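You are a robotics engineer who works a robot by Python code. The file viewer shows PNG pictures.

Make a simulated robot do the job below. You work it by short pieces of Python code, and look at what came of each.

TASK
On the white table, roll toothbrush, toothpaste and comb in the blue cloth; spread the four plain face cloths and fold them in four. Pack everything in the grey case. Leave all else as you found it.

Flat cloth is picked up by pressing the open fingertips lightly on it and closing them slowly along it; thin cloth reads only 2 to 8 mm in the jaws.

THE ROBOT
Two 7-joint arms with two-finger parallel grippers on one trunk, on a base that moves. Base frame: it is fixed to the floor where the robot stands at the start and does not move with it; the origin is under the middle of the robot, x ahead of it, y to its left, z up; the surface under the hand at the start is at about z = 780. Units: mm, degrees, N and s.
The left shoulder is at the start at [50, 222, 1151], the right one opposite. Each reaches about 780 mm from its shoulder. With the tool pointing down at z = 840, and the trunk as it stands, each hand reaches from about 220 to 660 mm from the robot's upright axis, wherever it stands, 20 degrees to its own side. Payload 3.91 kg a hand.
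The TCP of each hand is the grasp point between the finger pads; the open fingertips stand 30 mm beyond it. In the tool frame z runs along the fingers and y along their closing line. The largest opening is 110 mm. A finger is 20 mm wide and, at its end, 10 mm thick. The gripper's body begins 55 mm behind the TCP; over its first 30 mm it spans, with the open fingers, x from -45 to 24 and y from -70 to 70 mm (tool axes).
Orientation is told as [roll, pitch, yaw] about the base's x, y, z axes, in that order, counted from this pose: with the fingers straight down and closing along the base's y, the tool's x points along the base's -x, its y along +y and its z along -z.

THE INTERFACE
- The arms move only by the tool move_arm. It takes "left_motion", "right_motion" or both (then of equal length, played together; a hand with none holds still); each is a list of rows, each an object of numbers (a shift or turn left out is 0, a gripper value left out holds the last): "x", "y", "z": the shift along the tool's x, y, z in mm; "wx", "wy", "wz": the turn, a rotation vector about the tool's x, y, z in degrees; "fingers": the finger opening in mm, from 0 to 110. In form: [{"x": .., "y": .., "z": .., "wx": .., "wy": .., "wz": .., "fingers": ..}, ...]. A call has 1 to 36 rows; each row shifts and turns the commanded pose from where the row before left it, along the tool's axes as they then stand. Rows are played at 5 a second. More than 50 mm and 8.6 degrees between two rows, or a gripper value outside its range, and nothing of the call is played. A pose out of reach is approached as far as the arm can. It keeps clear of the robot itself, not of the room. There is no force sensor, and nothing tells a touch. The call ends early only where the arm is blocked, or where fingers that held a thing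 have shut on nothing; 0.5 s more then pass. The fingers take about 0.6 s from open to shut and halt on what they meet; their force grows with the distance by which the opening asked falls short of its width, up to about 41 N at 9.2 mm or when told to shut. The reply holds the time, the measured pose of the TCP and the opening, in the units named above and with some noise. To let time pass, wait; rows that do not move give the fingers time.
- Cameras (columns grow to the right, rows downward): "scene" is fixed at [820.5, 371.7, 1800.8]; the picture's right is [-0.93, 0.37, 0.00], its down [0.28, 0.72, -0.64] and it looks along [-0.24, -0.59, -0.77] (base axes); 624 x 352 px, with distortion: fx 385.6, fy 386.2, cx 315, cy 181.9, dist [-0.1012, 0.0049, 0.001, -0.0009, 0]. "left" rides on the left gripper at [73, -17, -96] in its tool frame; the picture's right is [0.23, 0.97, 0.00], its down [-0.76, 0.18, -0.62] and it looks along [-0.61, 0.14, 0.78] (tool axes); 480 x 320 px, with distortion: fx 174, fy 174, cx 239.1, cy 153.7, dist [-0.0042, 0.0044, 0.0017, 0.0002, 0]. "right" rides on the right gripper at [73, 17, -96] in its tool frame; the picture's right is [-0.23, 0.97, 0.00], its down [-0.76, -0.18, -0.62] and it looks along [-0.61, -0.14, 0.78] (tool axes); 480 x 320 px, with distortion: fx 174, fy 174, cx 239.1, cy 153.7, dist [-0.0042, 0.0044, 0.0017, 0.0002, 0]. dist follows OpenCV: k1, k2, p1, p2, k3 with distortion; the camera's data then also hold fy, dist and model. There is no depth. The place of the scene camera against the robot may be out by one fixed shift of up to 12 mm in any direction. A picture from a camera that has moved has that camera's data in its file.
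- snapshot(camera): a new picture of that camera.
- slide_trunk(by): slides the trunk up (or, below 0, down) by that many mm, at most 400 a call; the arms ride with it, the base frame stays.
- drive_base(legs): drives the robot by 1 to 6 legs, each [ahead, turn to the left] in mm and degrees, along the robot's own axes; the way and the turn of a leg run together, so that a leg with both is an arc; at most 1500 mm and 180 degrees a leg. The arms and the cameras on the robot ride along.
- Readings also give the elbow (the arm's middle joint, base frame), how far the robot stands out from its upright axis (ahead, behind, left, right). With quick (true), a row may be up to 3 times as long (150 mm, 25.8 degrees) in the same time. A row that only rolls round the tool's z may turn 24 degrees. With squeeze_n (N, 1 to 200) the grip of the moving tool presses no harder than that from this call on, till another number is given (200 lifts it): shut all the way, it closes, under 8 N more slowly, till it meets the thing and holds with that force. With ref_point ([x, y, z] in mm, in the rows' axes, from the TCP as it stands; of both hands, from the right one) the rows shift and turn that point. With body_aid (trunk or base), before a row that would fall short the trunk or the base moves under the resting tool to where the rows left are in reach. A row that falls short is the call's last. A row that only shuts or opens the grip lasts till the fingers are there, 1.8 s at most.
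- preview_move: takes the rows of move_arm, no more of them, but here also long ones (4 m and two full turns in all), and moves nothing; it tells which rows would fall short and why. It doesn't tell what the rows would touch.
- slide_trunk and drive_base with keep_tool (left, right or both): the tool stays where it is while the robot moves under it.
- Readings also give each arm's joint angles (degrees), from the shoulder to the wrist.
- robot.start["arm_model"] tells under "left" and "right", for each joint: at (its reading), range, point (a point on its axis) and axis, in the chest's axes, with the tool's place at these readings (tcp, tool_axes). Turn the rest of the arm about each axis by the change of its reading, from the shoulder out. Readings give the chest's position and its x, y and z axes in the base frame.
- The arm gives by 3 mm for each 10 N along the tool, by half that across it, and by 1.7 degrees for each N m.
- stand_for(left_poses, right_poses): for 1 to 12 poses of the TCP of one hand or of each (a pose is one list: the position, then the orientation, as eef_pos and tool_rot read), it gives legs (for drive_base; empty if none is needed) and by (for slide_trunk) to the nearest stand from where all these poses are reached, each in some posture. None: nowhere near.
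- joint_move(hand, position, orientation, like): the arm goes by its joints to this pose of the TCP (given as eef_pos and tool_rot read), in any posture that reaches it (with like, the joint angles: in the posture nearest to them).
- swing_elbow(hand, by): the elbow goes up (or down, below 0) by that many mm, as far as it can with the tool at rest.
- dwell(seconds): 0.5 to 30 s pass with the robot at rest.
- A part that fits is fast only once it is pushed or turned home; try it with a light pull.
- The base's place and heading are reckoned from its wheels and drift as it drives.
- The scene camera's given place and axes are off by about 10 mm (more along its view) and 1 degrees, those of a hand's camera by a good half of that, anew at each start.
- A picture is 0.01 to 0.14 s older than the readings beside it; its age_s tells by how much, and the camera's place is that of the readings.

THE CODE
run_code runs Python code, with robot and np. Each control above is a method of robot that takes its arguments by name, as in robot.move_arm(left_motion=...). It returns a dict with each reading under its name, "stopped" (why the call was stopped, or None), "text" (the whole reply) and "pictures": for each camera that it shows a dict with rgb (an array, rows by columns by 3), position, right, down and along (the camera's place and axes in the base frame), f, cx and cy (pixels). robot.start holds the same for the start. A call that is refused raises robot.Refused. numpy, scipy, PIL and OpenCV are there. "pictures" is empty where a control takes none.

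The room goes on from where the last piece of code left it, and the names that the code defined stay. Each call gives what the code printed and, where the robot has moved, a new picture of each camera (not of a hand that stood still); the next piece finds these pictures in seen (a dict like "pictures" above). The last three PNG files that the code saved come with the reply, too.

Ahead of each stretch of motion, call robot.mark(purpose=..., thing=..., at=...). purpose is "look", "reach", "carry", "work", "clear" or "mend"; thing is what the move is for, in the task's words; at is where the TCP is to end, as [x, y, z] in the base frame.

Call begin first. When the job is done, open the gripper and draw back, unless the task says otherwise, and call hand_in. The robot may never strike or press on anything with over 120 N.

Request:
begin()

```text
The code runs in /workdir/runs/start0.
t: 0.0
left_eef_pos: [395.4, 81.3, 1335.0]
left_tool_rot: [-0.1, 0.0, 0.1]
left_finger_gap: 110.2
left_joint angles: [157.6, 5.8, -133.2, 59.6, -20.9, 107.3, -142.9]
left_elbow: [176.0, 238.0, 1421.0]
right_eef_pos: [361.2, -294.4, 1334.9]
right_tool_rot: [0.0, -0.1, -0.1]
right_finger_gap: 110.2
right_joint angles: [-13.5, 144.2, 42.5, 74.1, 140.4, -114.8, 23.9]
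right_elbow: [123.0, -386.0, 1390.0]
trunk travel left (down, up): [-393.0, 89.0]
robot x, y, heading: [-1.5, 0.5, -0.1]
stands out: [440.0, 290.0, 310.0, 460.0]
chest position: [-0.0, 0.1, 1151.1]
chest axes: [[1.0, 0.0, 0.0], [0.0, 1.0, 0.0], [0.0, 0.0, 1.0]]
at 0 s; pictures: scene, right, left
```

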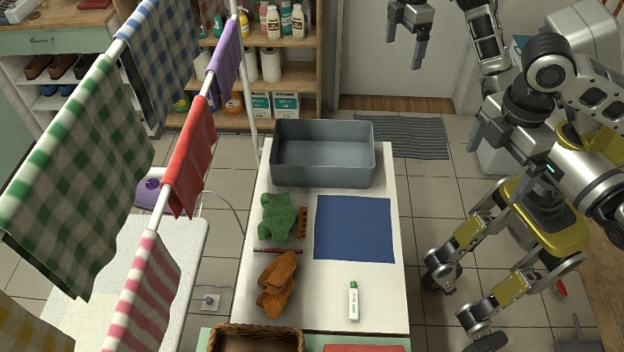

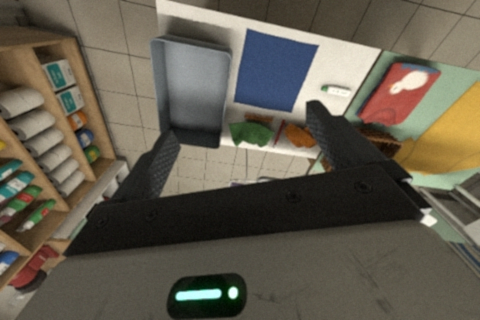

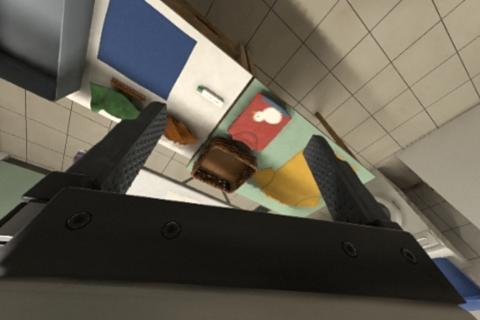

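```python
import cv2, numpy as np
from PIL import Image
print(robot.start.keys())
for k,v in robot.start.items():
    if k not in('pictures','text'): print(k,v)
P=robot.start['pictures']
for k,v in P.items():
    print(k,{a:(b if a!='rgb' else b.shape) for a,b in v.items()})
im=P['scene']['rgb']
Image.fromarray(im[100:352,200:460]).resize((1300,1260),Image.BICUBIC).save('s0.png')
Image.fromarray(P['right']['rgb']).resize((1440,960),Image.BICUBIC).save('r0.png')
Image.fromarray(P['left']['rgb']).resize((1440,960),Image.BICUBIC).save('l0.png')
print([m for m in dir(robot) if not m.startswith('_')])
```

```text
dict_keys(['stopped', 'text', 't', 'left_eef_pos', 'left_tool_rot', 'left_finger_gap', 'left_joint angles', 'left_elbow', 'right_eef_pos', 'right_tool_rot', 'right_finger_gap', 'right_joint angles', 'right_elbow', 'trunk travel left (down, up)', 'robot x, y, heading', 'stands out', 'chest position', 'chest axes', 'pictures', 'arm_model'])
stopped None
t 0.0
left_eef_pos [395.4, 81.3, 1335.0]
left_tool_rot [-0.1, 0.0, 0.1]
left_finger_gap 110.2
left_joint angles [157.6, 5.8, -133.2, 59.6, -20.9, 107.3, -142.9]
left_elbow [176.0, 238.0, 1421.0]
right_eef_pos [361.2, -294.4, 1334.9]
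right_tool_rot [0.0, -0.1, -0.1]
right_finger_gap 110.2
right_joint angles [-13.5, 144.2, 42.5, 74.1, 140.4, -114.8, 23.9]
right_elbow [123.0, -386.0, 1390.0]
trunk travel left (down, up) [-393.0, 89.0]
robot x, y, heading [-1.5, 0.5, -0.1]
stands out [440.0, 290.0, 310.0, 460.0]
chest position [-0.0, 0.1, 1151.1]
chest axes [[1.0, 0.0, 0.0], [0.0, 1.0, 0.0], [0.0, 0.0, 1.0]]
arm_model {'left': {'at': [157.61, 5.78, -133.24, 59.6, -20.93, 107.34, -142.93], 'range': [[-66.0, 170.0], [-23.0, 147.0], [-147.0, 147.0], [2.0, 144.0], [-164.0, 164.0], [-115.0, 115.0], [-172.0, 172.0]], 'point': [[50.0, 157.8, 0.0], [50.0, 222.2, 0.0], [83.8, 231.2, 82.1], [176.0, 237.7, 269.9], [246.1, 193.9, 315.3], [395.3, 81.4, 373.8], [395.4, 81.4, 318.8]], 'axis': [[0.0, -1.0, 0.0], [-0.9246, 0.0, 0.3808], [-0.3789, -0.1007, -0.9199], [0.6473, 0.6815, -0.3413], [-0.7622, 0.5742, -0.299], [0.6018, 0.7986, -0.0004], [-0.0006, 0.0009, 1.0]], 'slides': [False, False, False, False, False, False, False], 'tcp': [395.4, 81.2, 183.8], 'tool_axes': [[-1.0, -0.0011, -0.0005], [-0.0011, 1.0, -0.0009], [0.0006, -0.0009, -1.0]]}, 'right': {'at': [-13.52, 144.16, 42.48, 74.1, 140.44, -114.79, 23.87], 'range': [[-66.0, 170.0], [-23.0, 147.0], [-147.0, 147.0], [2.0, 144.0], [-164.0, 164.0], [-115.0, 115.0], [-172.0, 172.0]], 'point': [[50.0, -157.8, 0.0], [50.0, -222.2, 0.0], [66.9, -274.5, 70.4], [122.6, -385.5, 238.8], [198.3, -366.1, 291.5], [361.0, -294.4, 373.7], [361.0, -294.4, 318.7]], 'axis': [[0.0, -1.0, 0.0], [-0.9723, 0.0, 0.2338], [0.1895, -0.5855, 0.7882], [-0.5557, 0.5979, 0.5777], [0.8305, 0.366, 0.4199], [0.4032, -0.9151, 0.0004], [0.0009, -0.0001, -1.0]], 'slides': [False, False, False, False, False, False, False], 'tcp': [361.1, -294.4, 183.7], 'tool_axes': [[-1.0, 0.0016, -0.0009], [0.0016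, 1.0, -0.0001], [0.0009, -0.0001, -1.0]]}}
scene {'position': array([ 820.5,  371.7, 1800.8]), 'right': array([-0.9298,  0.368 ,  0.    ]), 'down': array([ 0.2832,  0.7155, -0.6387]), 'along': array([-0.2351, -0.5938, -0.7695]), 'f': 385.6, 'cx': 315.0, 'cy': 181.9, 'fy': 386.2, 'dist': array([-0.1012,  0.0049,  0.001 , -0.0009,  0.    ]), 'model': 'radial', 'age_s': 0.03, 'rgb': (352, 624, 3)}
right {'position': array([ 288.7, -276.5, 1430.3]), 'right': array([ 2.272e-01,  9.738e-01, -7.000e-04]), 'down': array([ 0.7617, -0.1773,  0.6232]), 'along': array([ 0.6068, -0.1422, -0.7821]), 'f': 174.0, 'cx': 239.1, 'cy': 153.7, 'fy': 174.0, 'dist': array([-0.0042,  0.0044,  0.0017,  0.0002,  0.    ]), 'model': 'radial', 'age_s': 0.023, 'rgb': (320, 480, 3)}
left {'position': array([ 322.9,   63.8, 1430.5]), 'right': array([-0.2297,  0.9733, -0.0012]), 'down': array([0.7614, 0.1806, 0.6225]), 'along': array([ 0.6061,  0.1421, -0.7827]), 'f': 174.0, 'cx': 239.1, 'cy': 153.7, 'fy': 174.0, 'dist': array([-0.0042,  0.0044,  0.0017,  0.0002,  0.    ]), 'model': 'radial', 'age_s': 0.025, 'rgb': (320, 480, 3)}
['Refused', 'start']
at 0 s; pictures: s0.png, r0.png, l0.png
```

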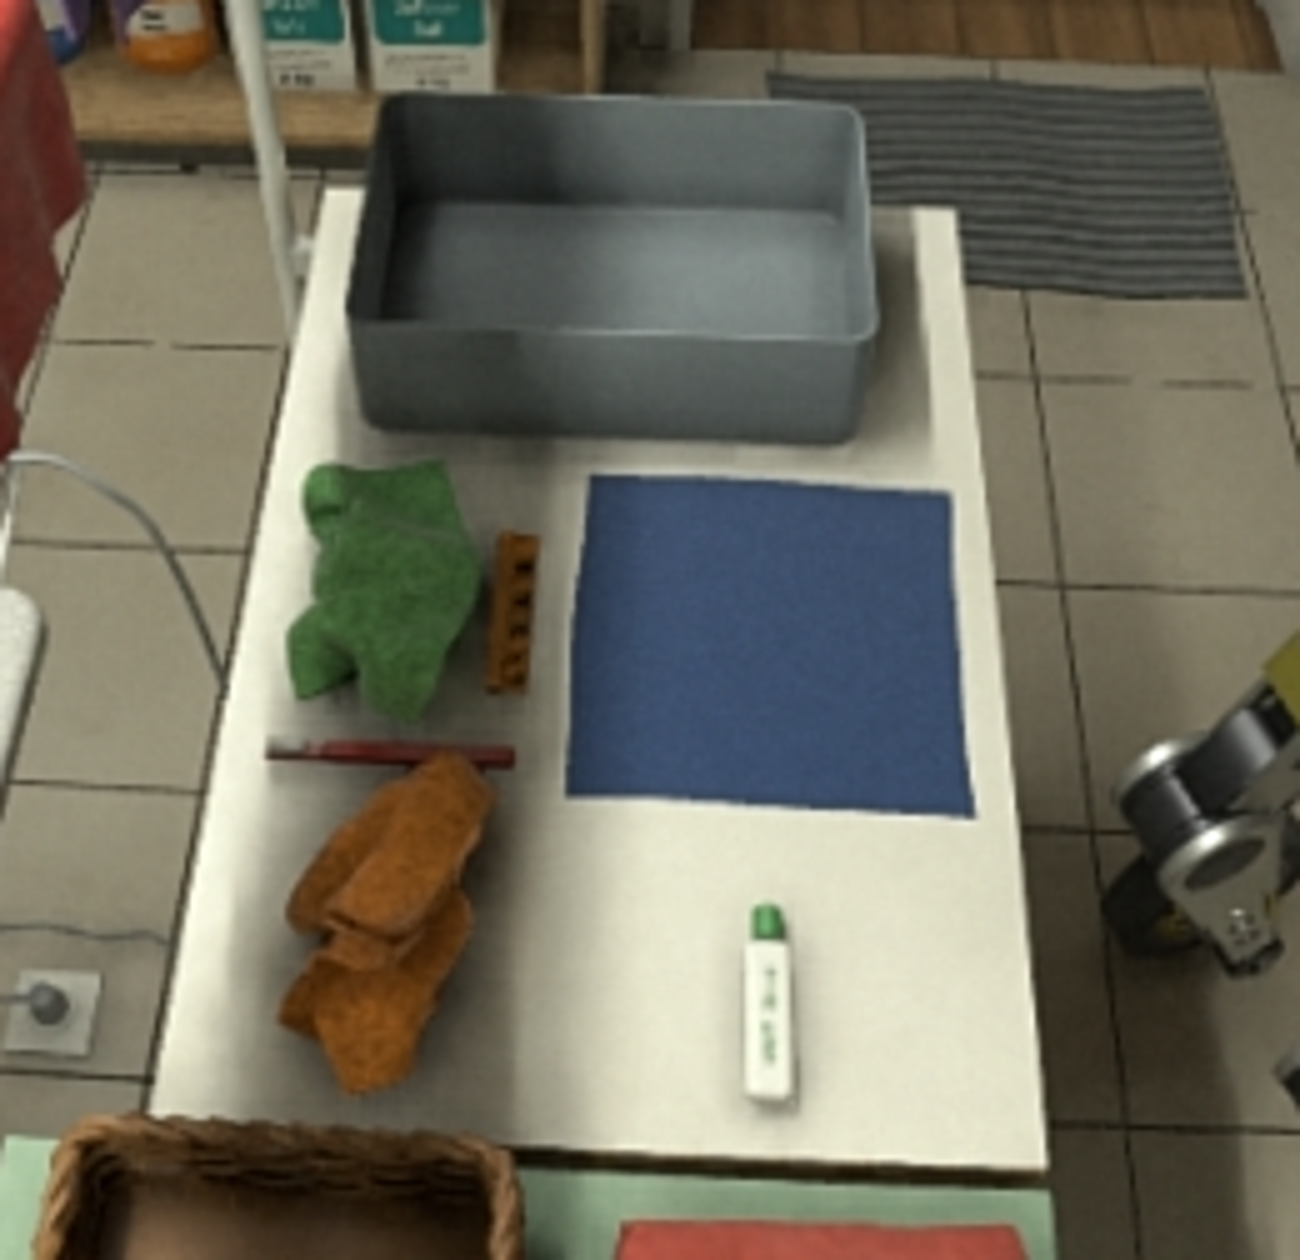

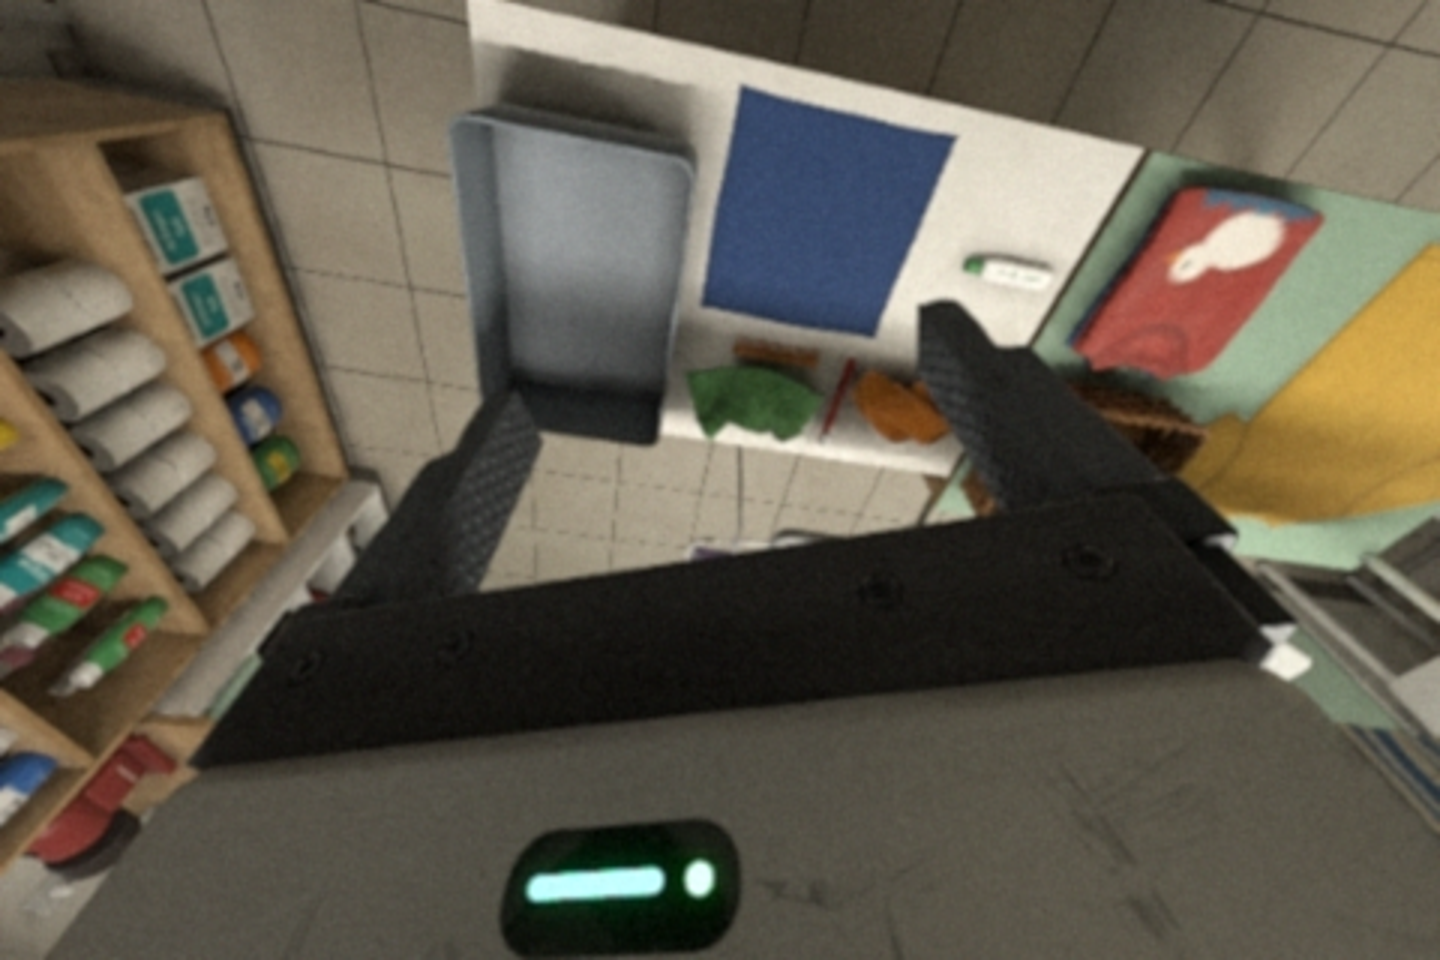

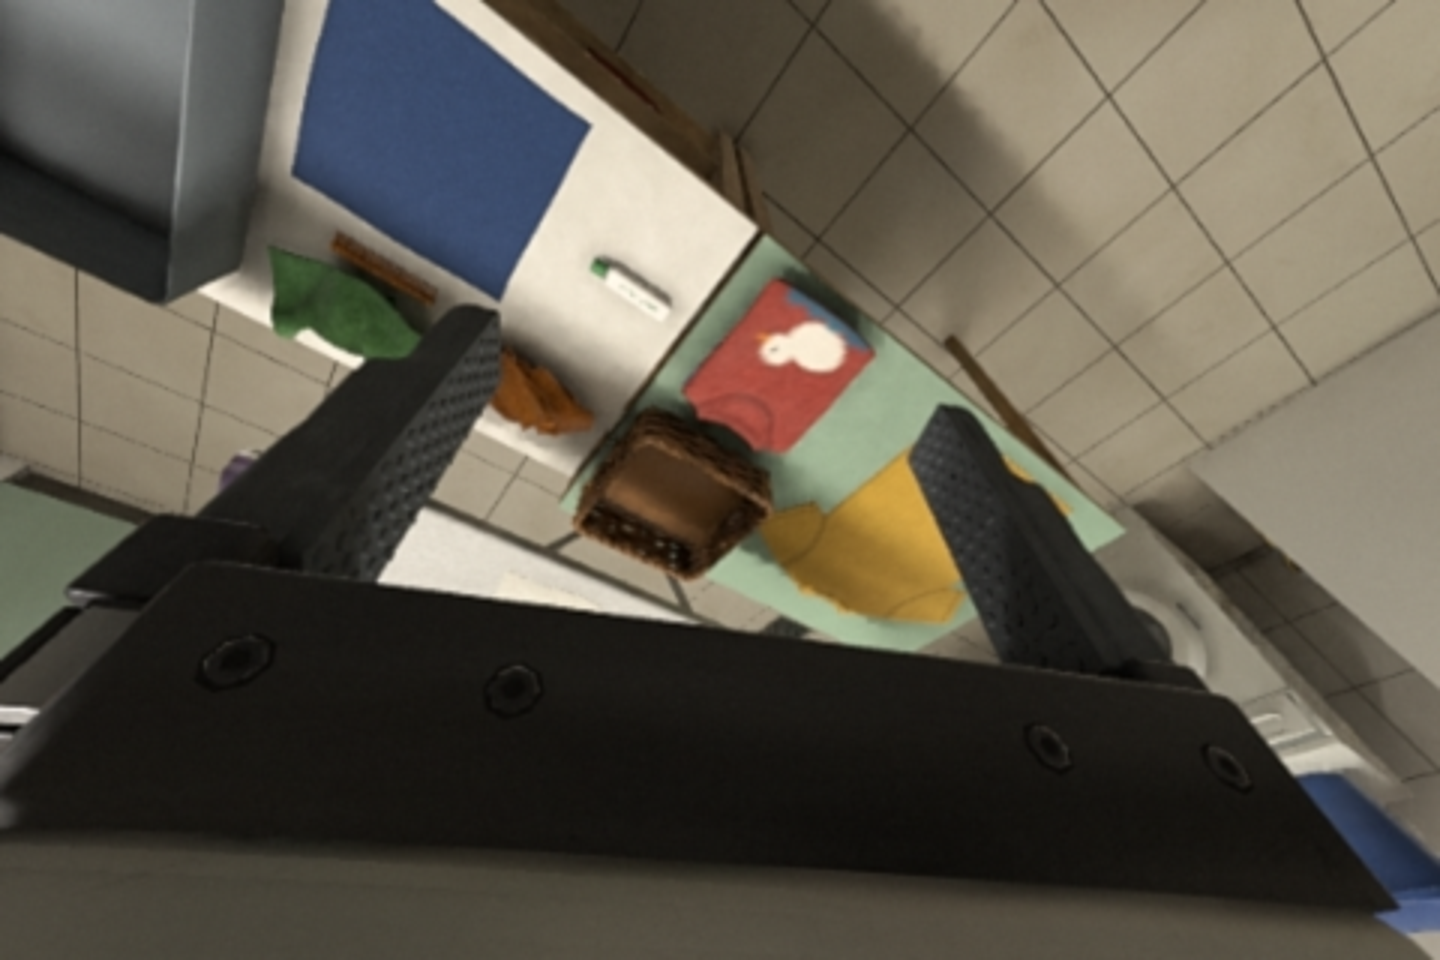

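```python
def camK(p):
    return np.array([[p['f'],0,p['cx']],[0,p.get('fy',p['f']),p['cy']],[0,0,1.]])
def camR(p):
    R=np.array([p['right'],p['down'],p['along']],float)
    u,s,vt=np.linalg.svd(R); return u@vt
def ray(p,uv):
    n=cv2.undistortPoints(np.array([[uv]],float),camK(p),np.array(p['dist'],float))[0,0]
    d=camR(p).T@np.array([n[0],n[1],1]); return np.array(p['position'],float),d/np.linalg.norm(d)
def onz(p,uv,z):
    o,d=ray(p,uv); return o+d*(z-o[2])/d[2]
def proj(p,X):
    X=np.atleast_2d(np.array(X,float)); R=camR(p)
    Y=(X-p['position'])@R.T
    uv,_=cv2.projectPoints(Y,np.zeros(3),np.zeros(3),camK(p),np.array(p['dist'],float))
    return uv[:,0]
def tri(obs):
    A=np.zeros((3,3));b=np.zeros(3);rs=[]
    for p,uv in obs:
        o,d=ray(p,uv);M=np.eye(3)-np.outer(d,d);A+=M;b+=M@o;rs.append((o,M))
    X=np.linalg.solve(A,b)
    return X.round(1),[round(float(np.linalg.norm(M@(X-o))),1) for o,M in rs]
S=P['scene'];Rr=P['right'];Ll=P['left']
def sz(u,v): return (200+(u+.5)/5-.5,100+(v+.5)/5-.5)
def h3(u,v): return ((u+.5)/3-.5,(v+.5)/3-.5)
print('blue near-left',tri([(S,sz(975,817)),(Rr,h3(958,136)),(Ll,h3(591,125))]))
print('blue far-right',tri([(S,sz(590,475)),(Rr,h3(702,304)),(Ll,h3(293,174))]))
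print('blue far-left',tri([(S,sz(566,796)),(Rr,h3(877,337)),(Ll,h3(500,301))]))
print('blue near-right',tri([(S,sz(951,493)),(Rr,h3(741,86))]))
print('table near-left',tri([(S,sz(1046,1168)),(Rr,h3(1143,149)),(Ll,h3(759,227))]))
print('cap',tri([(S,sz(767,920)),(Rr,h3(972,265)),(Ll,h3(599,267))]))
Image.fromarray(im[0:352,0:300]).resize((1200,1408),Image.BICUBIC).save('s1.png')
Image.fromarray(im[0:352,324:624]).resize((1200,1408),Image.BICUBIC).save('s2.png')
```

```text
blue near-left (array([412.5, -45.8, 788.5]), [9.6, 4.5, 5.9])
blue far-right (array([ 527.7, -352.3,  801.1]), [5.0, 1.3, 4.1])
blue far-left (array([ 626.3, -142.1,  792.6]), [4.3, 0.4, 4.6])
blue near-right (array([ 315.8, -256. ,  793.7]), [8.7, 8.7])
table near-left (array([472.4, 151.3, 778.5]), [6.5, 4.0, 3.8])
cap (array([553.7, -26.1, 796.8]), [5.7, 2.6, 3.2])
at 0 s; pictures: s1.png, s2.png
```

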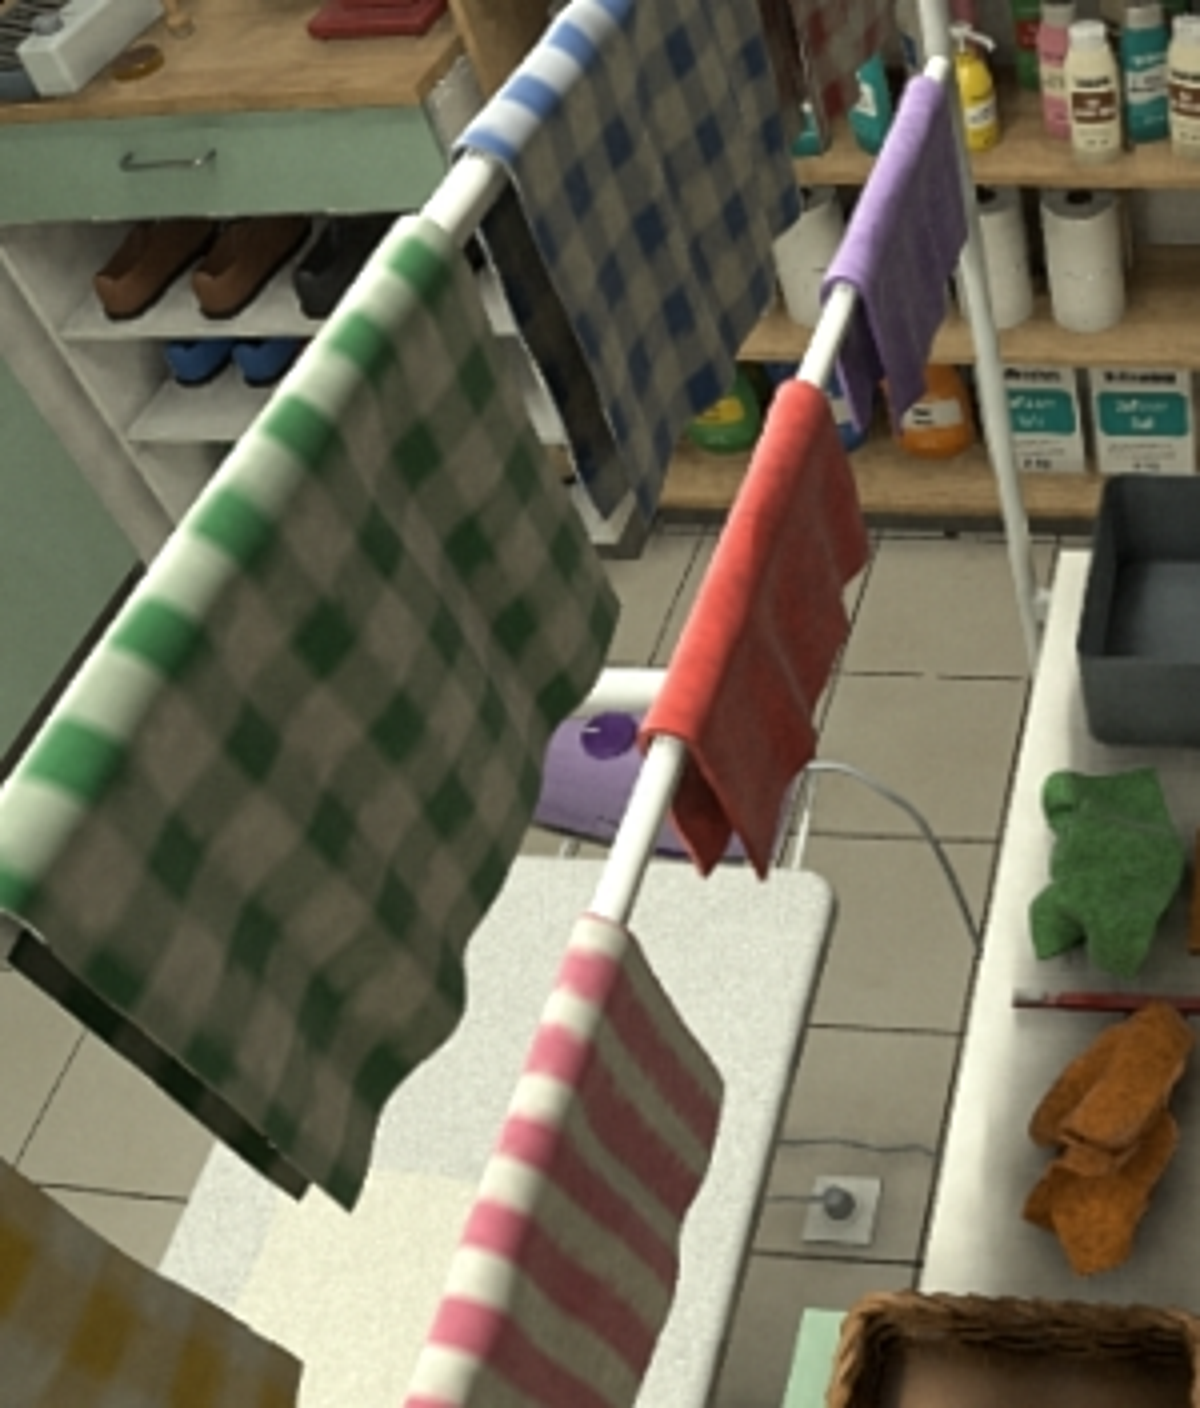

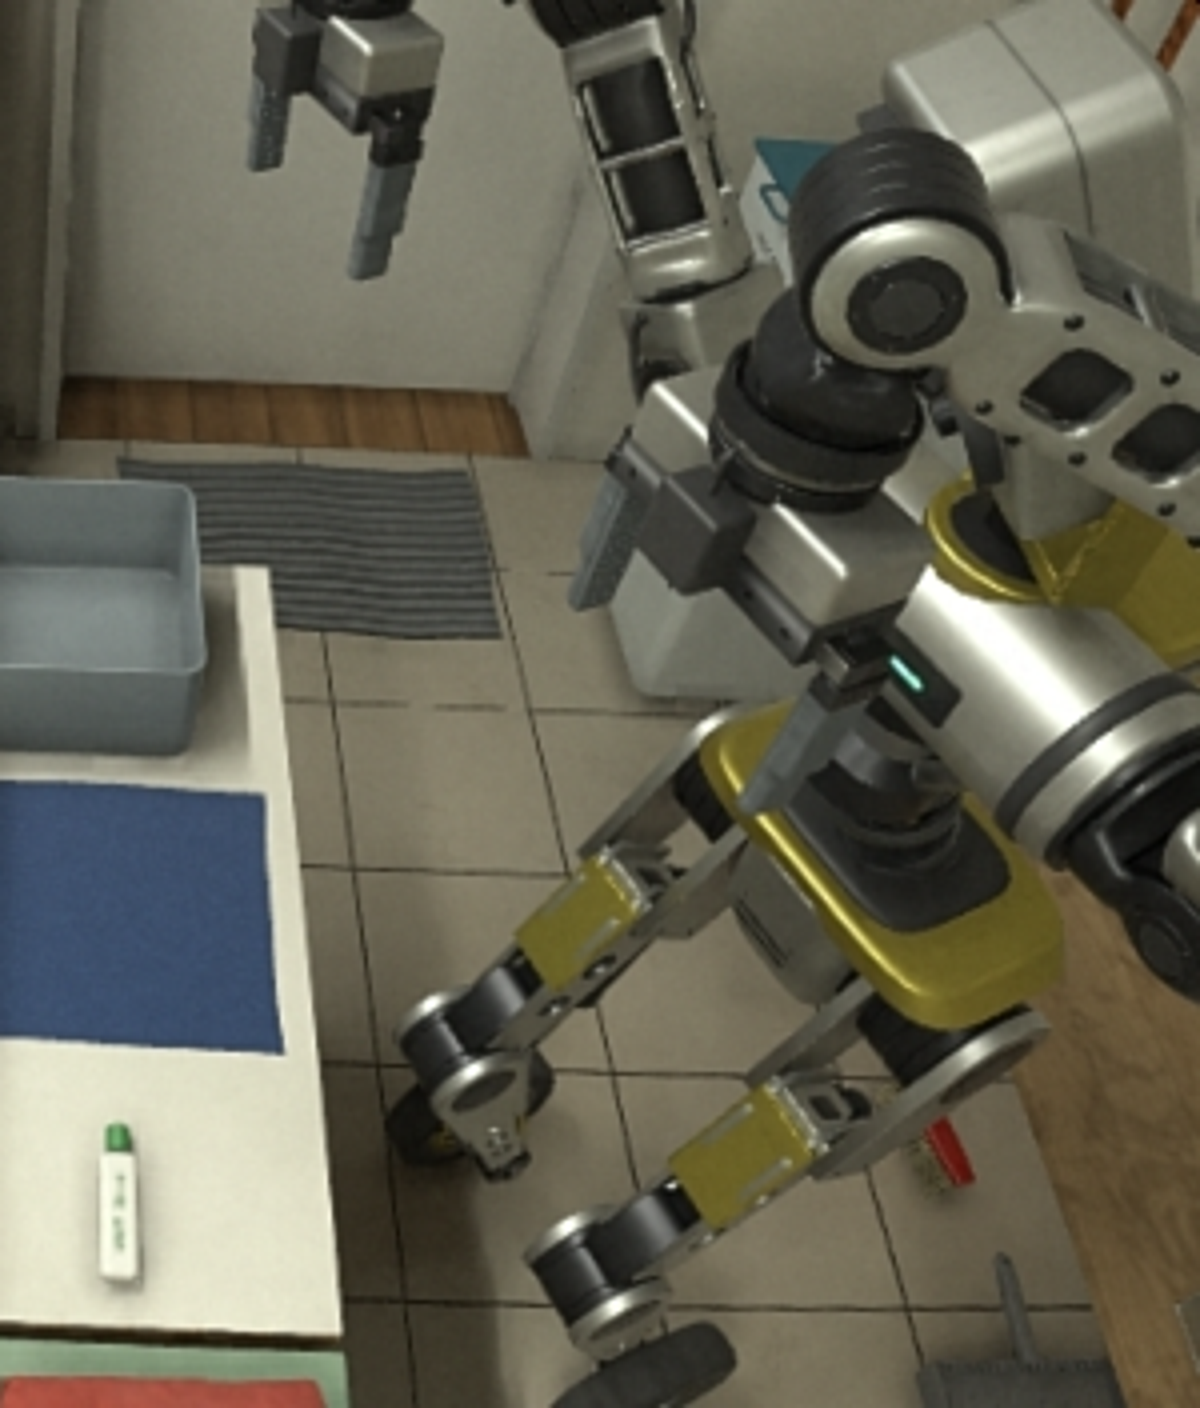

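```python
for nm,uv in dict(tNL=(1046,1168),tNR=(957,208),tFR=(328,189),tFL=(148,1112),bNL=(975,817),bNR=(951,493),bFR=(590,475),bFL=(566,796)).items():
    print(nm,onz(S,sz(*uv),780).round(0))
def s4(u,v): return ((u+.5)/4-.5,(v+.5)/4-.5)
for h in (1100,1200,1300,1350,1400):
    pts=[onz(S,s4(*uv),h) for uv in [(930,78),(842,283),(800,385),(665,735),(605,918)]]
    print(h,[p[:2].round(0).tolist() for p in pts],np.linalg.norm(pts[0]-pts[1]).round(),np.linalg.norm(pts[2]-pts[3]).round())
def topview(p,z,x0,x1,y0,y1,s=2.0,grid=50,Rz=0,name=None):
    # rows: x decreasing downward, columns: y decreasing rightward
    xs=np.arange(x1,x0,-1/s);ys=np.arange(y1,y0,-1/s)
    Y,X=np.meshgrid(ys,xs);c,sn=np.cos(np.radians(Rz)),np.sin(np.radians(Rz))
    W=np.stack([c*X-sn*Y,sn*X+c*Y,np.full_like(X,z)],-1)
    C=(W-p['position'])@camR(p).T
    ok=C[...,2]>1
    a=C[...,0]/np.maximum(C[...,2],1);b=C[...,1]/np.maximum(C[...,2],1);r2=a*a+b*b
    k1,k2,p1,p2,k3=p['dist'];f=1+k1*r2+k2*r2*r2
    u=p['f']*(a*f+2*p1*a*b+p2*(r2+2*a*a))+p['cx'];v=p.get('fy',p['f'])*(b*f+p1*(r2+2*b*b)+2*p2*a*b)+p['cy']
    u[~ok|(r2>4)]=-10
    o=cv2.remap(np.ascontiguousarray(p['rgb']),u.astype('f4'),v.astype('f4'),cv2.INTER_CUBIC)
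    if grid:
        g=o.copy()
        for x in np.arange(np.ceil(x0/grid)*grid,x1,grid):
            r=int(round((x1-x)*s));cv2.line(g,(0,r),(o.shape[1],r),(255,255,0),1)
        for y in np.arange(np.ceil(y0/grid)*grid,y1,grid):
            cc=int(round((y1-y)*s));cv2.line(g,(cc,0),(cc,o.shape[0]),(255,255,0),1)
        o=cv2.addWeighted(o,.65,g,.35,0)
        for x in np.arange(np.ceil(x0/grid)*grid,x1,grid):
            r=int(round((x1-x)*s));cv2.putText(o,str(int(x)),(2,r-2),0,.45,(255,0,255),1)
        for y in np.arange(np.ceil(y0/grid)*grid,y1,grid):
            cc=int(round((y1-y)*s));cv2.putText(o,str(int(y)),(cc+2,12),0,.45,(255,0,255),1)
    if name: Image.fromarray(o).save(name)
    return o
topview(S,780,300,950,-520,450,s=1.4,Rz=-23.5,name='t0.png')
topview(Rr,780,300,950,-520,450,s=1.4,Rz=-23.5,name='t1.png')
topview(Ll,780,300,950,-520,450,s=1.4,Rz=-23.5,name='t2.png');
```

```text
tNL [469. 157. 780.]
tNR [ 167. -496.  780.]
tFR [ 604. -691.  780.]
tFL [902. -48. 780.]
bNL [404. -41. 780.]
bNR [ 302. -259.  780.]
bFR [ 521. -362.  780.]
bFL [ 623. -144.  780.]
1100 [[603.0, -1025.0], [747.0, -719.0], [801.0, -601.0], [939.0, -296.0], [989.0, -177.0]] 338.0 334.0
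1200 [[634.0, -826.0], [757.0, -563.0], [804.0, -462.0], [922.0, -201.0], [965.0, -98.0]] 290.0 287.0
1300 [[665.0, -627.0], [768.0, -408.0], [807.0, -323.0], [905.0, -106.0], [941.0, -20.0]] 242.0 239.0
1350 [[681.0, -527.0], [773.0, -330.0], [808.0, -254.0], [897.0, -58.0], [929.0, 19.0]] 218.0 215.0
1400 [[696.0, -427.0], [778.0, -252.0], [810.0, -184.0], [888.0, -10.0], [917.0, 58.0]] 193.0 191.0
at 0 s; pictures: t0.png, t1.png, t2.png
```

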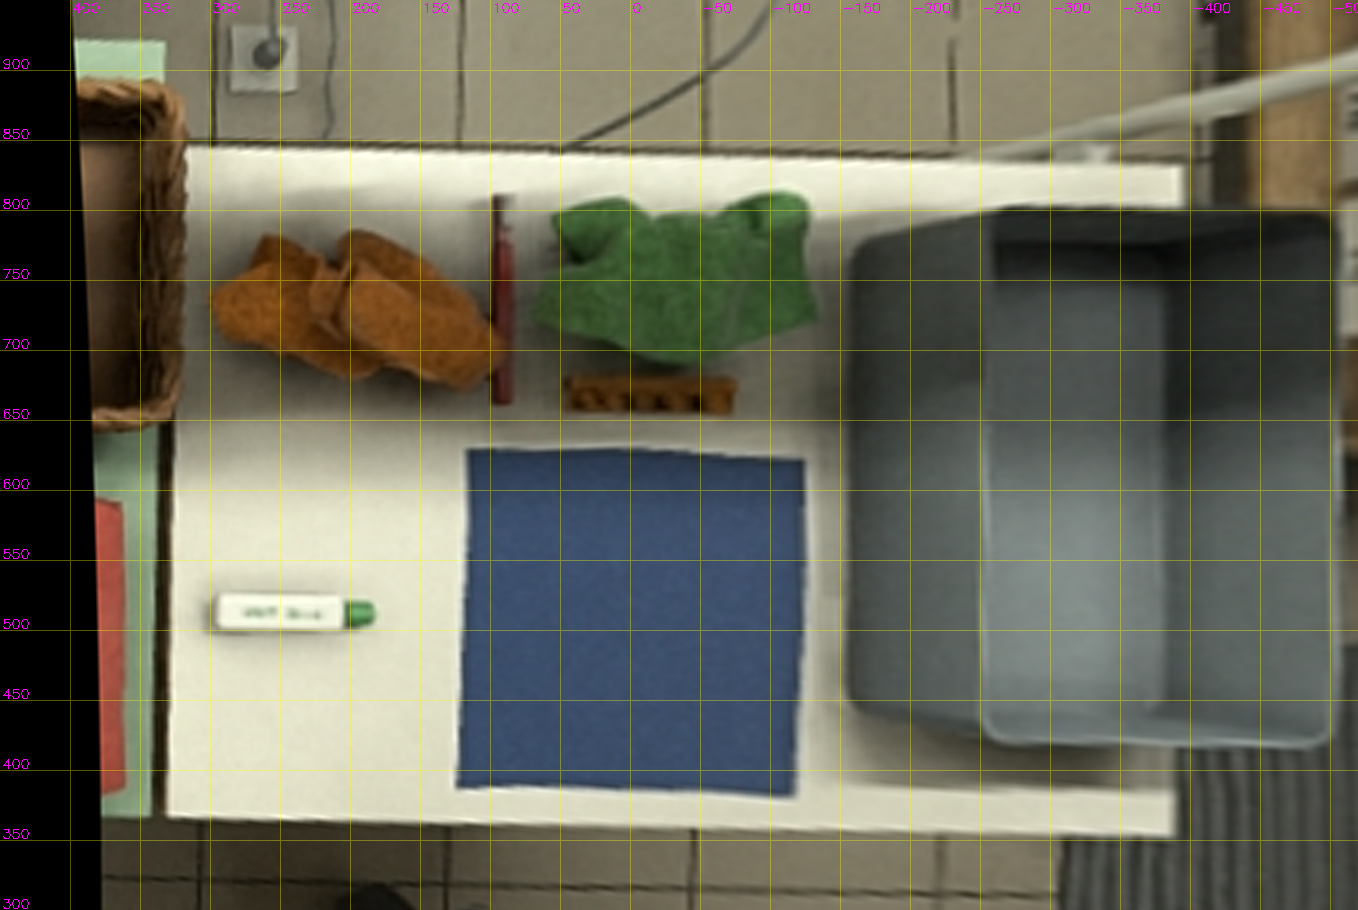

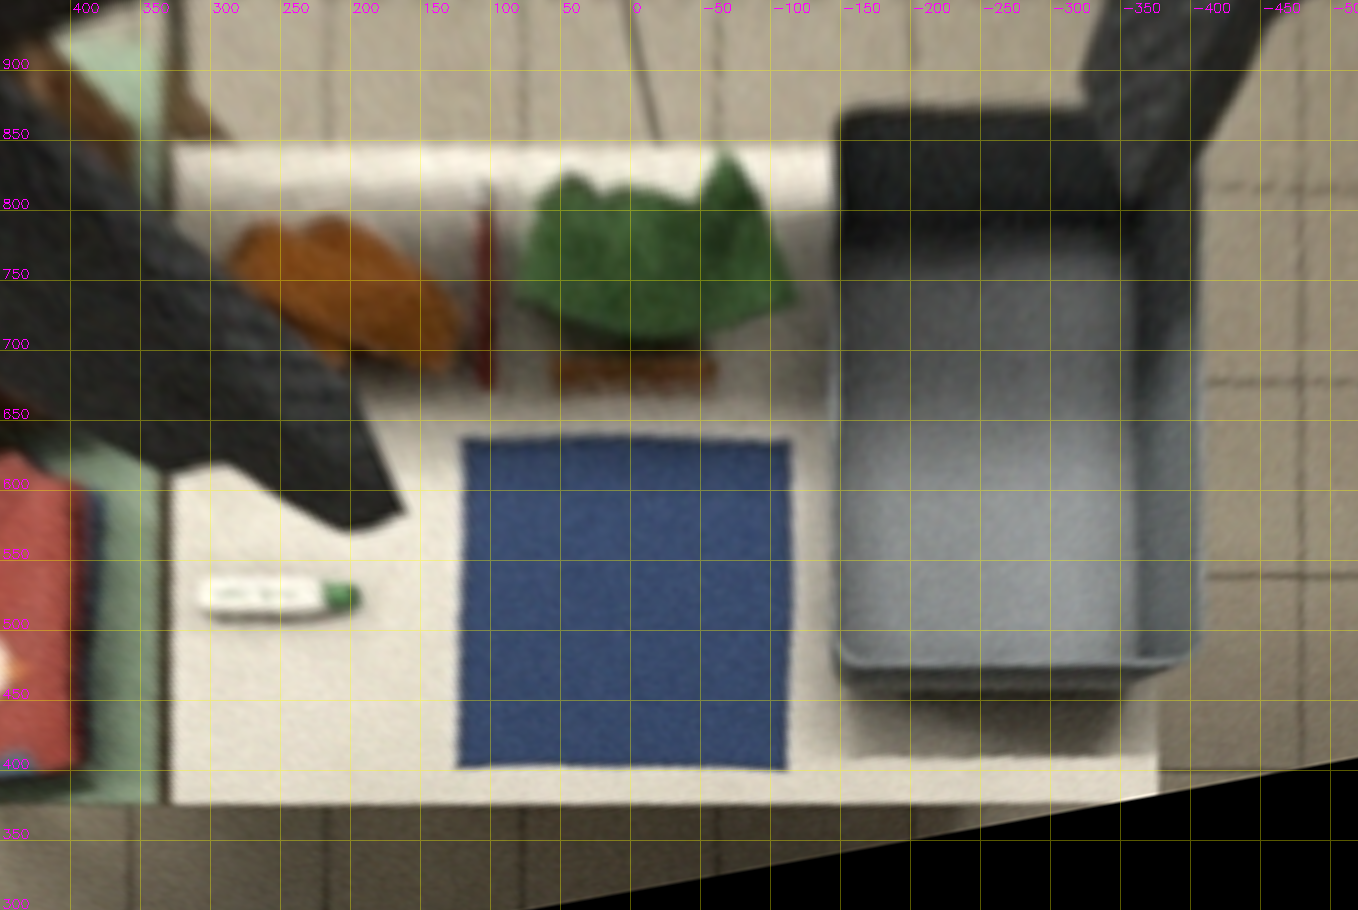

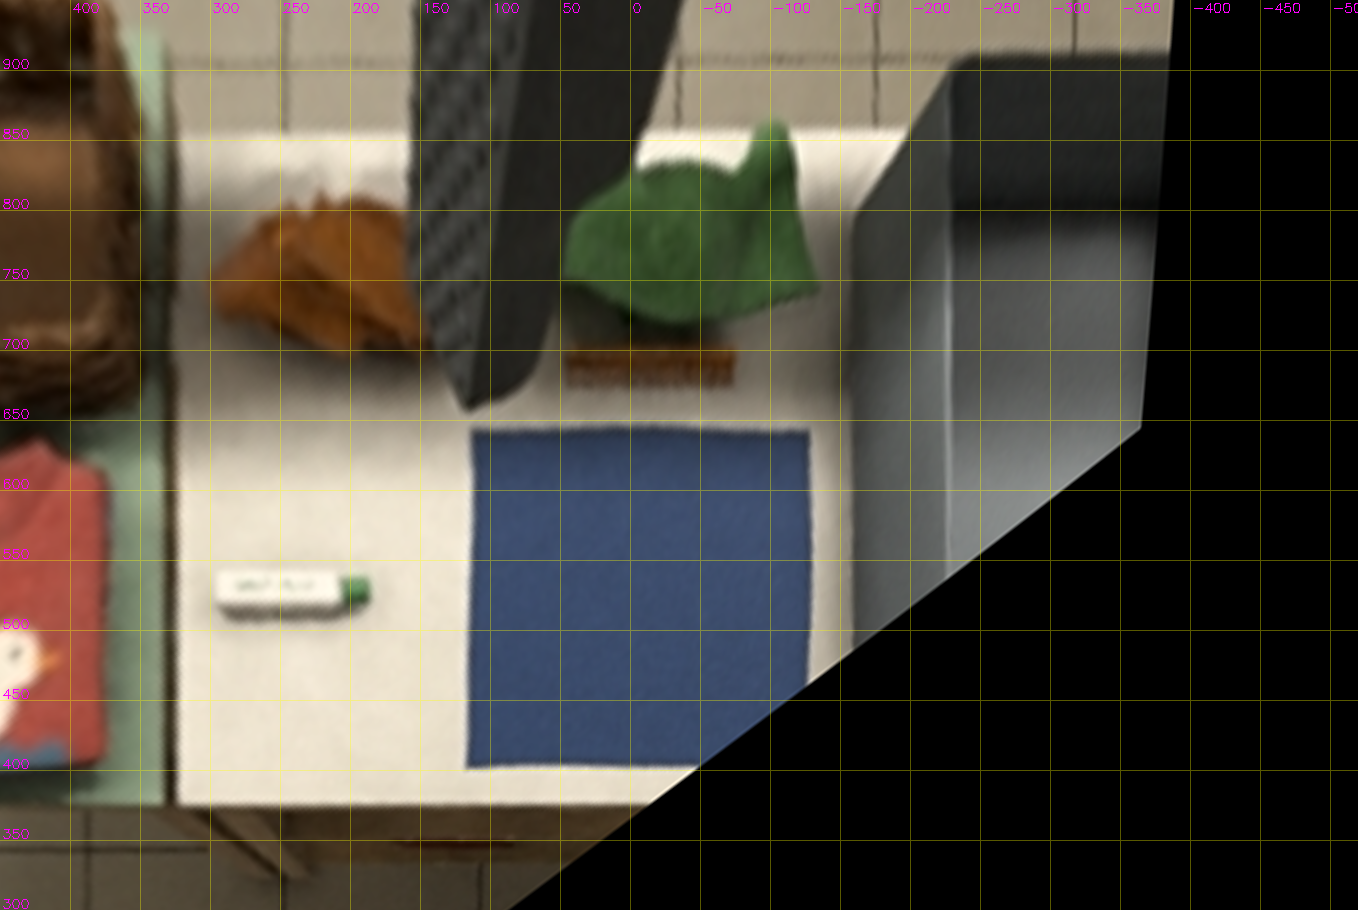

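```python
import time
TH=np.radians(-23.5)
RT=np.array([[np.cos(TH),-np.sin(TH),0],[np.sin(TH),np.cos(TH),0],[0,0,1]])
def T2B(p): return RT@np.array(p,float)
def B2T(p): return RT.T@np.array(p,float)
def s2(u,v): return (324+(u+.5)/4-.5,(v+.5)/4-.5)
for nm,uv in dict(wR=(470,1110),wL=(645,1385),kneeR=(440,1030),kneeL=(570,1250),hipfront=(800,870)).items():
    print(nm,[(z,onz(S,s2(*uv),z)[:2].round().tolist()) for z in (70,150,250,350,600,700)])
from scipy.spatial.transform import Rotation as Ro
R0=np.diag([-1.,1,-1])
def rpy2R(r): return Ro.from_euler('xyz',r,degrees=True).as_matrix()@R0
def R2rpy(R): return Ro.from_matrix(R@R0.T).as_euler('xyz',degrees=True)
def pose(pt,rt):  # table-frame position and rpy -> base pose list
    return list(T2B(pt))+list(R2rpy(RT@rpy2R(rt)))
print(robot.stand_for(left_poses=[pose([860,250,1230],[0,-80,0]),pose([760,220,830],[0,0,0]),pose([420,120,810],[0,0,0])],
   right_poses=[pose([860,-200,1230],[0,-80,0]),pose([760,0,830],[0,0,0]),pose([420,-120,810],[0,0,0])]))
```

```text
wR [(70, [-62.0, -172.0]), (150, [-21.0, -146.0]), (250, [30.0, -115.0]), (350, [81.0, -84.0]), (600, [209.0, -5.0]), (700, [260.0, 26.0])]
wL [(70, [-63.0, 193.0]), (150, [-22.0, 201.0]), (250, [29.0, 212.0]), (350, [80.0, 222.0]), (600, [207.0, 248.0]), (700, [258.0, 258.0])]
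kneeR [(70, [-87.0, -281.0]), (150, [-45.0, -251.0]), (250, [8.0, -213.0]), (350, [60.0, -175.0]), (600, [191.0, -81.0]), (700, [244.0, -43.0])]
kneeL [(70, [-74.0, 27.0]), (150, [-33.0, 43.0]), (250, [19.0, 63.0]), (350, [71.0, 83.0]), (600, [200.0, 133.0]), (700, [252.0, 153.0])]
hipfront [(70, [-700.0, -297.0]), (150, [-630.0, -266.0]), (250, [-542.0, -228.0]), (350, [-454.0, -189.0]), (600, [-235.0, -92.0]), (700, [-147.0, -54.0])]
{'stopped': None, 'text': 'legs: None\nby: None', 'legs': None, 'by': None, 'pictures': {}}
at 0 s; pictures: scene
```

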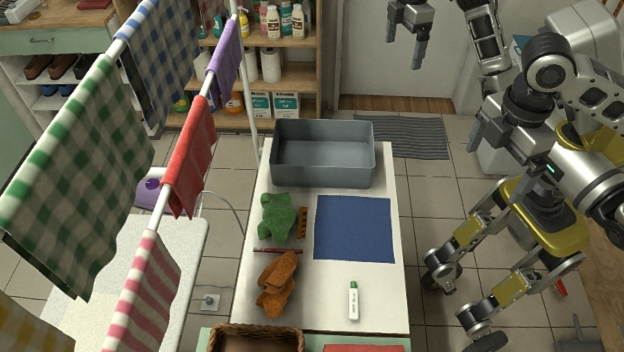

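```python
AM=robot.start['arm_model']
def fk(hand,q,full=False):
    m=AM[hand];R=np.eye(3);t=np.zeros(3);pts=[];axs=[]
    for i in range(7):
        a=np.array(m['axis'][i]);a=a/np.linalg.norm(a);p=np.array(m['point'][i])
        pts.append(R@p+t);axs.append(R@a)
        Ri=Ro.from_rotvec(a*np.radians(q[i]-m['at'][i])).as_matrix()
        t=t+R@(p-Ri@p);R=R@Ri
    TA=np.array(m['tool_axes']).T
    pos=R@np.array(m['tcp'])+t;Rt=R@TA
    return (pos,Rt,np.array(pts),np.array(axs)) if full else (pos,Rt)
def ik(hand,pos,Rt,q0,it=60,marg=3):
    rg=np.array(AM[hand]['range']);q=np.array(q0,float)
    for k in range(it):
        p,R,pts,axs=fk(hand,q,True)
        e=np.r_[(pos-p)/300,Ro.from_matrix(Rt@R.T).as_rotvec()]
        if np.linalg.norm(e)<1e-3: break
        J=np.r_[np.cross(axs,p-pts).T/300,axs.T]
        free=np.ones(7,bool)
        for _ in range(3):
            Jf=J*free
            dq=np.degrees(Jf.T@np.linalg.solve(Jf@Jf.T+1e-3*np.eye(6),e))
            hit=((q+dq<rg[:,0]+marg)&(dq<0)|(q+dq>rg[:,1]-marg)&(dq>0))&free&((q<rg[:,0]+marg+.5)|(q>rg[:,1]-marg-.5))
            if not hit.any():break
            free&=~hit
        dq*=min(1,20/max(1e-9,abs(dq).max()))
        q=np.clip(q+dq,rg[:,0]+marg,rg[:,1]-marg)
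    return q,np.linalg.norm(e)
rng=np.random.default_rng(0)
def iks(hand,pos,Rt,n=12):
    rg=np.array(AM[hand]['range']);out=[]
    for i in range(n):
        q,e=ik(hand,np.array(pos,float),Rt,rg[:,0]+rng.random(7)*(rg[:,1]-rg[:,0]))
        if e<2e-3: out.append(q)
    return out
print(fk('left',[0,0,0,0,0,0,0],True))
print(fk('right',[0,0,0,0,0,0,0],True))
for nm,L,R_ in [('rail',[pose([860,250,1230],[0,-80,0])],[pose([860,-200,1230],[0,-80,0])]),
 ('table',[pose([760,220,830],[0,0,0]),pose([420,120,810],[0,0,0])],[pose([760,0,830],[0,0,0]),pose([420,-120,810],[0,0,0])])]:
    print(nm,robot.stand_for(left_poses=L,right_poses=R_)['text'])
```

```text
(array([  49.97037417,  222.02853949, -775.55110833]), array([[-1.00000072e+00,  1.16379881e-04,  4.05834521e-05],
       [ 1.16836242e-04,  1.00000100e+00, -1.10112731e-04],
       [ 5.84136197e-05, -1.09448054e-04, -1.00000058e+00]]), array([[  50.        ,  157.8       ,    0.        ],
       [  50.        ,  222.2       ,    0.        ],
       [  50.02076967,  222.21275191,  -89.24040232],
       [  70.04211698,  222.18289129, -297.59364746],
       [  50.00878531,  222.14364364, -389.74718283],
       [  50.0674771 ,  222.20771648, -585.55099396],
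       [  50.04599086,  222.12180609, -640.55101357]]), array([[ 0.00000000e+00, -1.00000000e+00,  0.00000000e+00],
       [ 9.99999995e-01,  0.00000000e+00,  9.60218187e-05],
       [-6.29987726e-05,  5.09587123e-06,  9.99999998e-01],
       [ 5.25465142e-05, -9.99999996e-01,  7.79547574e-05],
       [-6.56114629e-05,  8.40113681e-05,  9.99999994e-01],
       [-4.06353352e-06, -9.99999998e-01,  6.77709461e-05],
       [-4.05834283e-05,  1.10112666e-04,  9.99999993e-01]]))
(array([  49.77484769, -222.09038463, -775.57101772]), array([[-1.00000168e+00,  4.61545897e-05, -2.55644973e-05],
       [ 4.62422954e-05,  1.00000128e+00,  9.13327580e-05],
       [ 2.57287534e-05,  8.98916586e-05, -1.00000041e+00]]), array([[  50.        , -157.8       ,    0.        ],
       [  50.        , -222.2       ,    0.        ],
       [  49.9712707 , -222.19468844,  -89.31438376],
       [  69.9930239 , -222.17192791, -297.59587329],
       [  49.92704871, -222.15389508, -389.69091286],
       [  49.84430518, -222.14619788, -585.57101163],
       [  49.79981984, -222.11618112, -640.57098545]]), array([[ 0.00000000e+00, -1.00000000e+00,  0.00000000e+00],
       [-1.00000000e+00,  0.00000000e+00,  1.20889008e-05],
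       [-4.23987573e-05, -2.19947239e-05, -9.99999999e-01],
       [-3.03114004e-05, -9.99999998e-01,  5.44559453e-05],
       [-1.41360310e-04,  4.67670016e-05, -9.99999989e-01],
       [-4.03647748e-05, -9.99999989e-01, -1.45722253e-04],
       [-2.55644868e-05,  9.13327206e-05, -9.99999996e-01]]))
rail legs: None
by: None
table legs: None
by: None
at 0 s; pictures: scene
```

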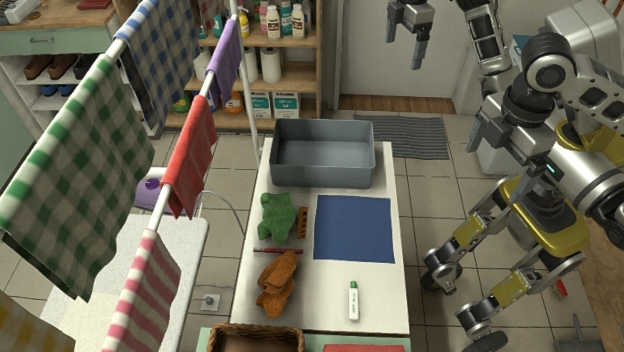

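```python
for nm,kw in [('railL',dict(left_poses=[pose([860,200,1230],[0,-80,0])])),('railL2',dict(left_poses=[pose([850,200,1200],[90,0,90])])),
 ('railR',dict(right_poses=[pose([860,-200,1230],[0,-80,0])])),
 ('tabL',dict(left_poses=[pose([760,220,830],[0,0,0])])),('tabL',dict(left_poses=[pose([680,120,830],[0,0,0])])),('tabR',dict(right_poses=[pose([680,0,830],[0,0,0])])),('tabRtilt',dict(right_poses=[pose([760,0,830],[0,-30,0])])),
 ('two',dict(left_poses=[pose([640,120,810],[0,0,0])],right_poses=[pose([640,-120,810],[0,0,0])]))]:
    print(nm,robot.stand_for(**kw)['text'].replace('\n',' '))
Image.fromarray(im[150:352,400:624]).resize((1344,1212),Image.BICUBIC).save('s2.png')
```

```text
railL legs: [[75.0, 0.0], [0.0, -60.0]] by: 0.0
railL2 legs: [[0.0, -40.2], [1277.2, 0.0], [0.0, 40.2]] by: 0.0
railR legs: [[75.0, 0.0], [0.0, 15.0]] by: 0.0
tabL legs: [[0.0, 45.0], [212.1, 0.0], [0.0, -135.0]] by: -100.0
tabL legs: [[75.0, 0.0], [0.0, -60.0]] by: 0.0
tabR legs: [[75.0, 0.0], [0.0, 15.0]] by: 0.0
tabRtilt legs: [[75.0, 0.0], [0.0, 15.0]] by: 0.0
two legs: [[75.0, 0.0], [0.0, -30.0]] by: -100.0
at 0 s; pictures: scene, s2.png
```

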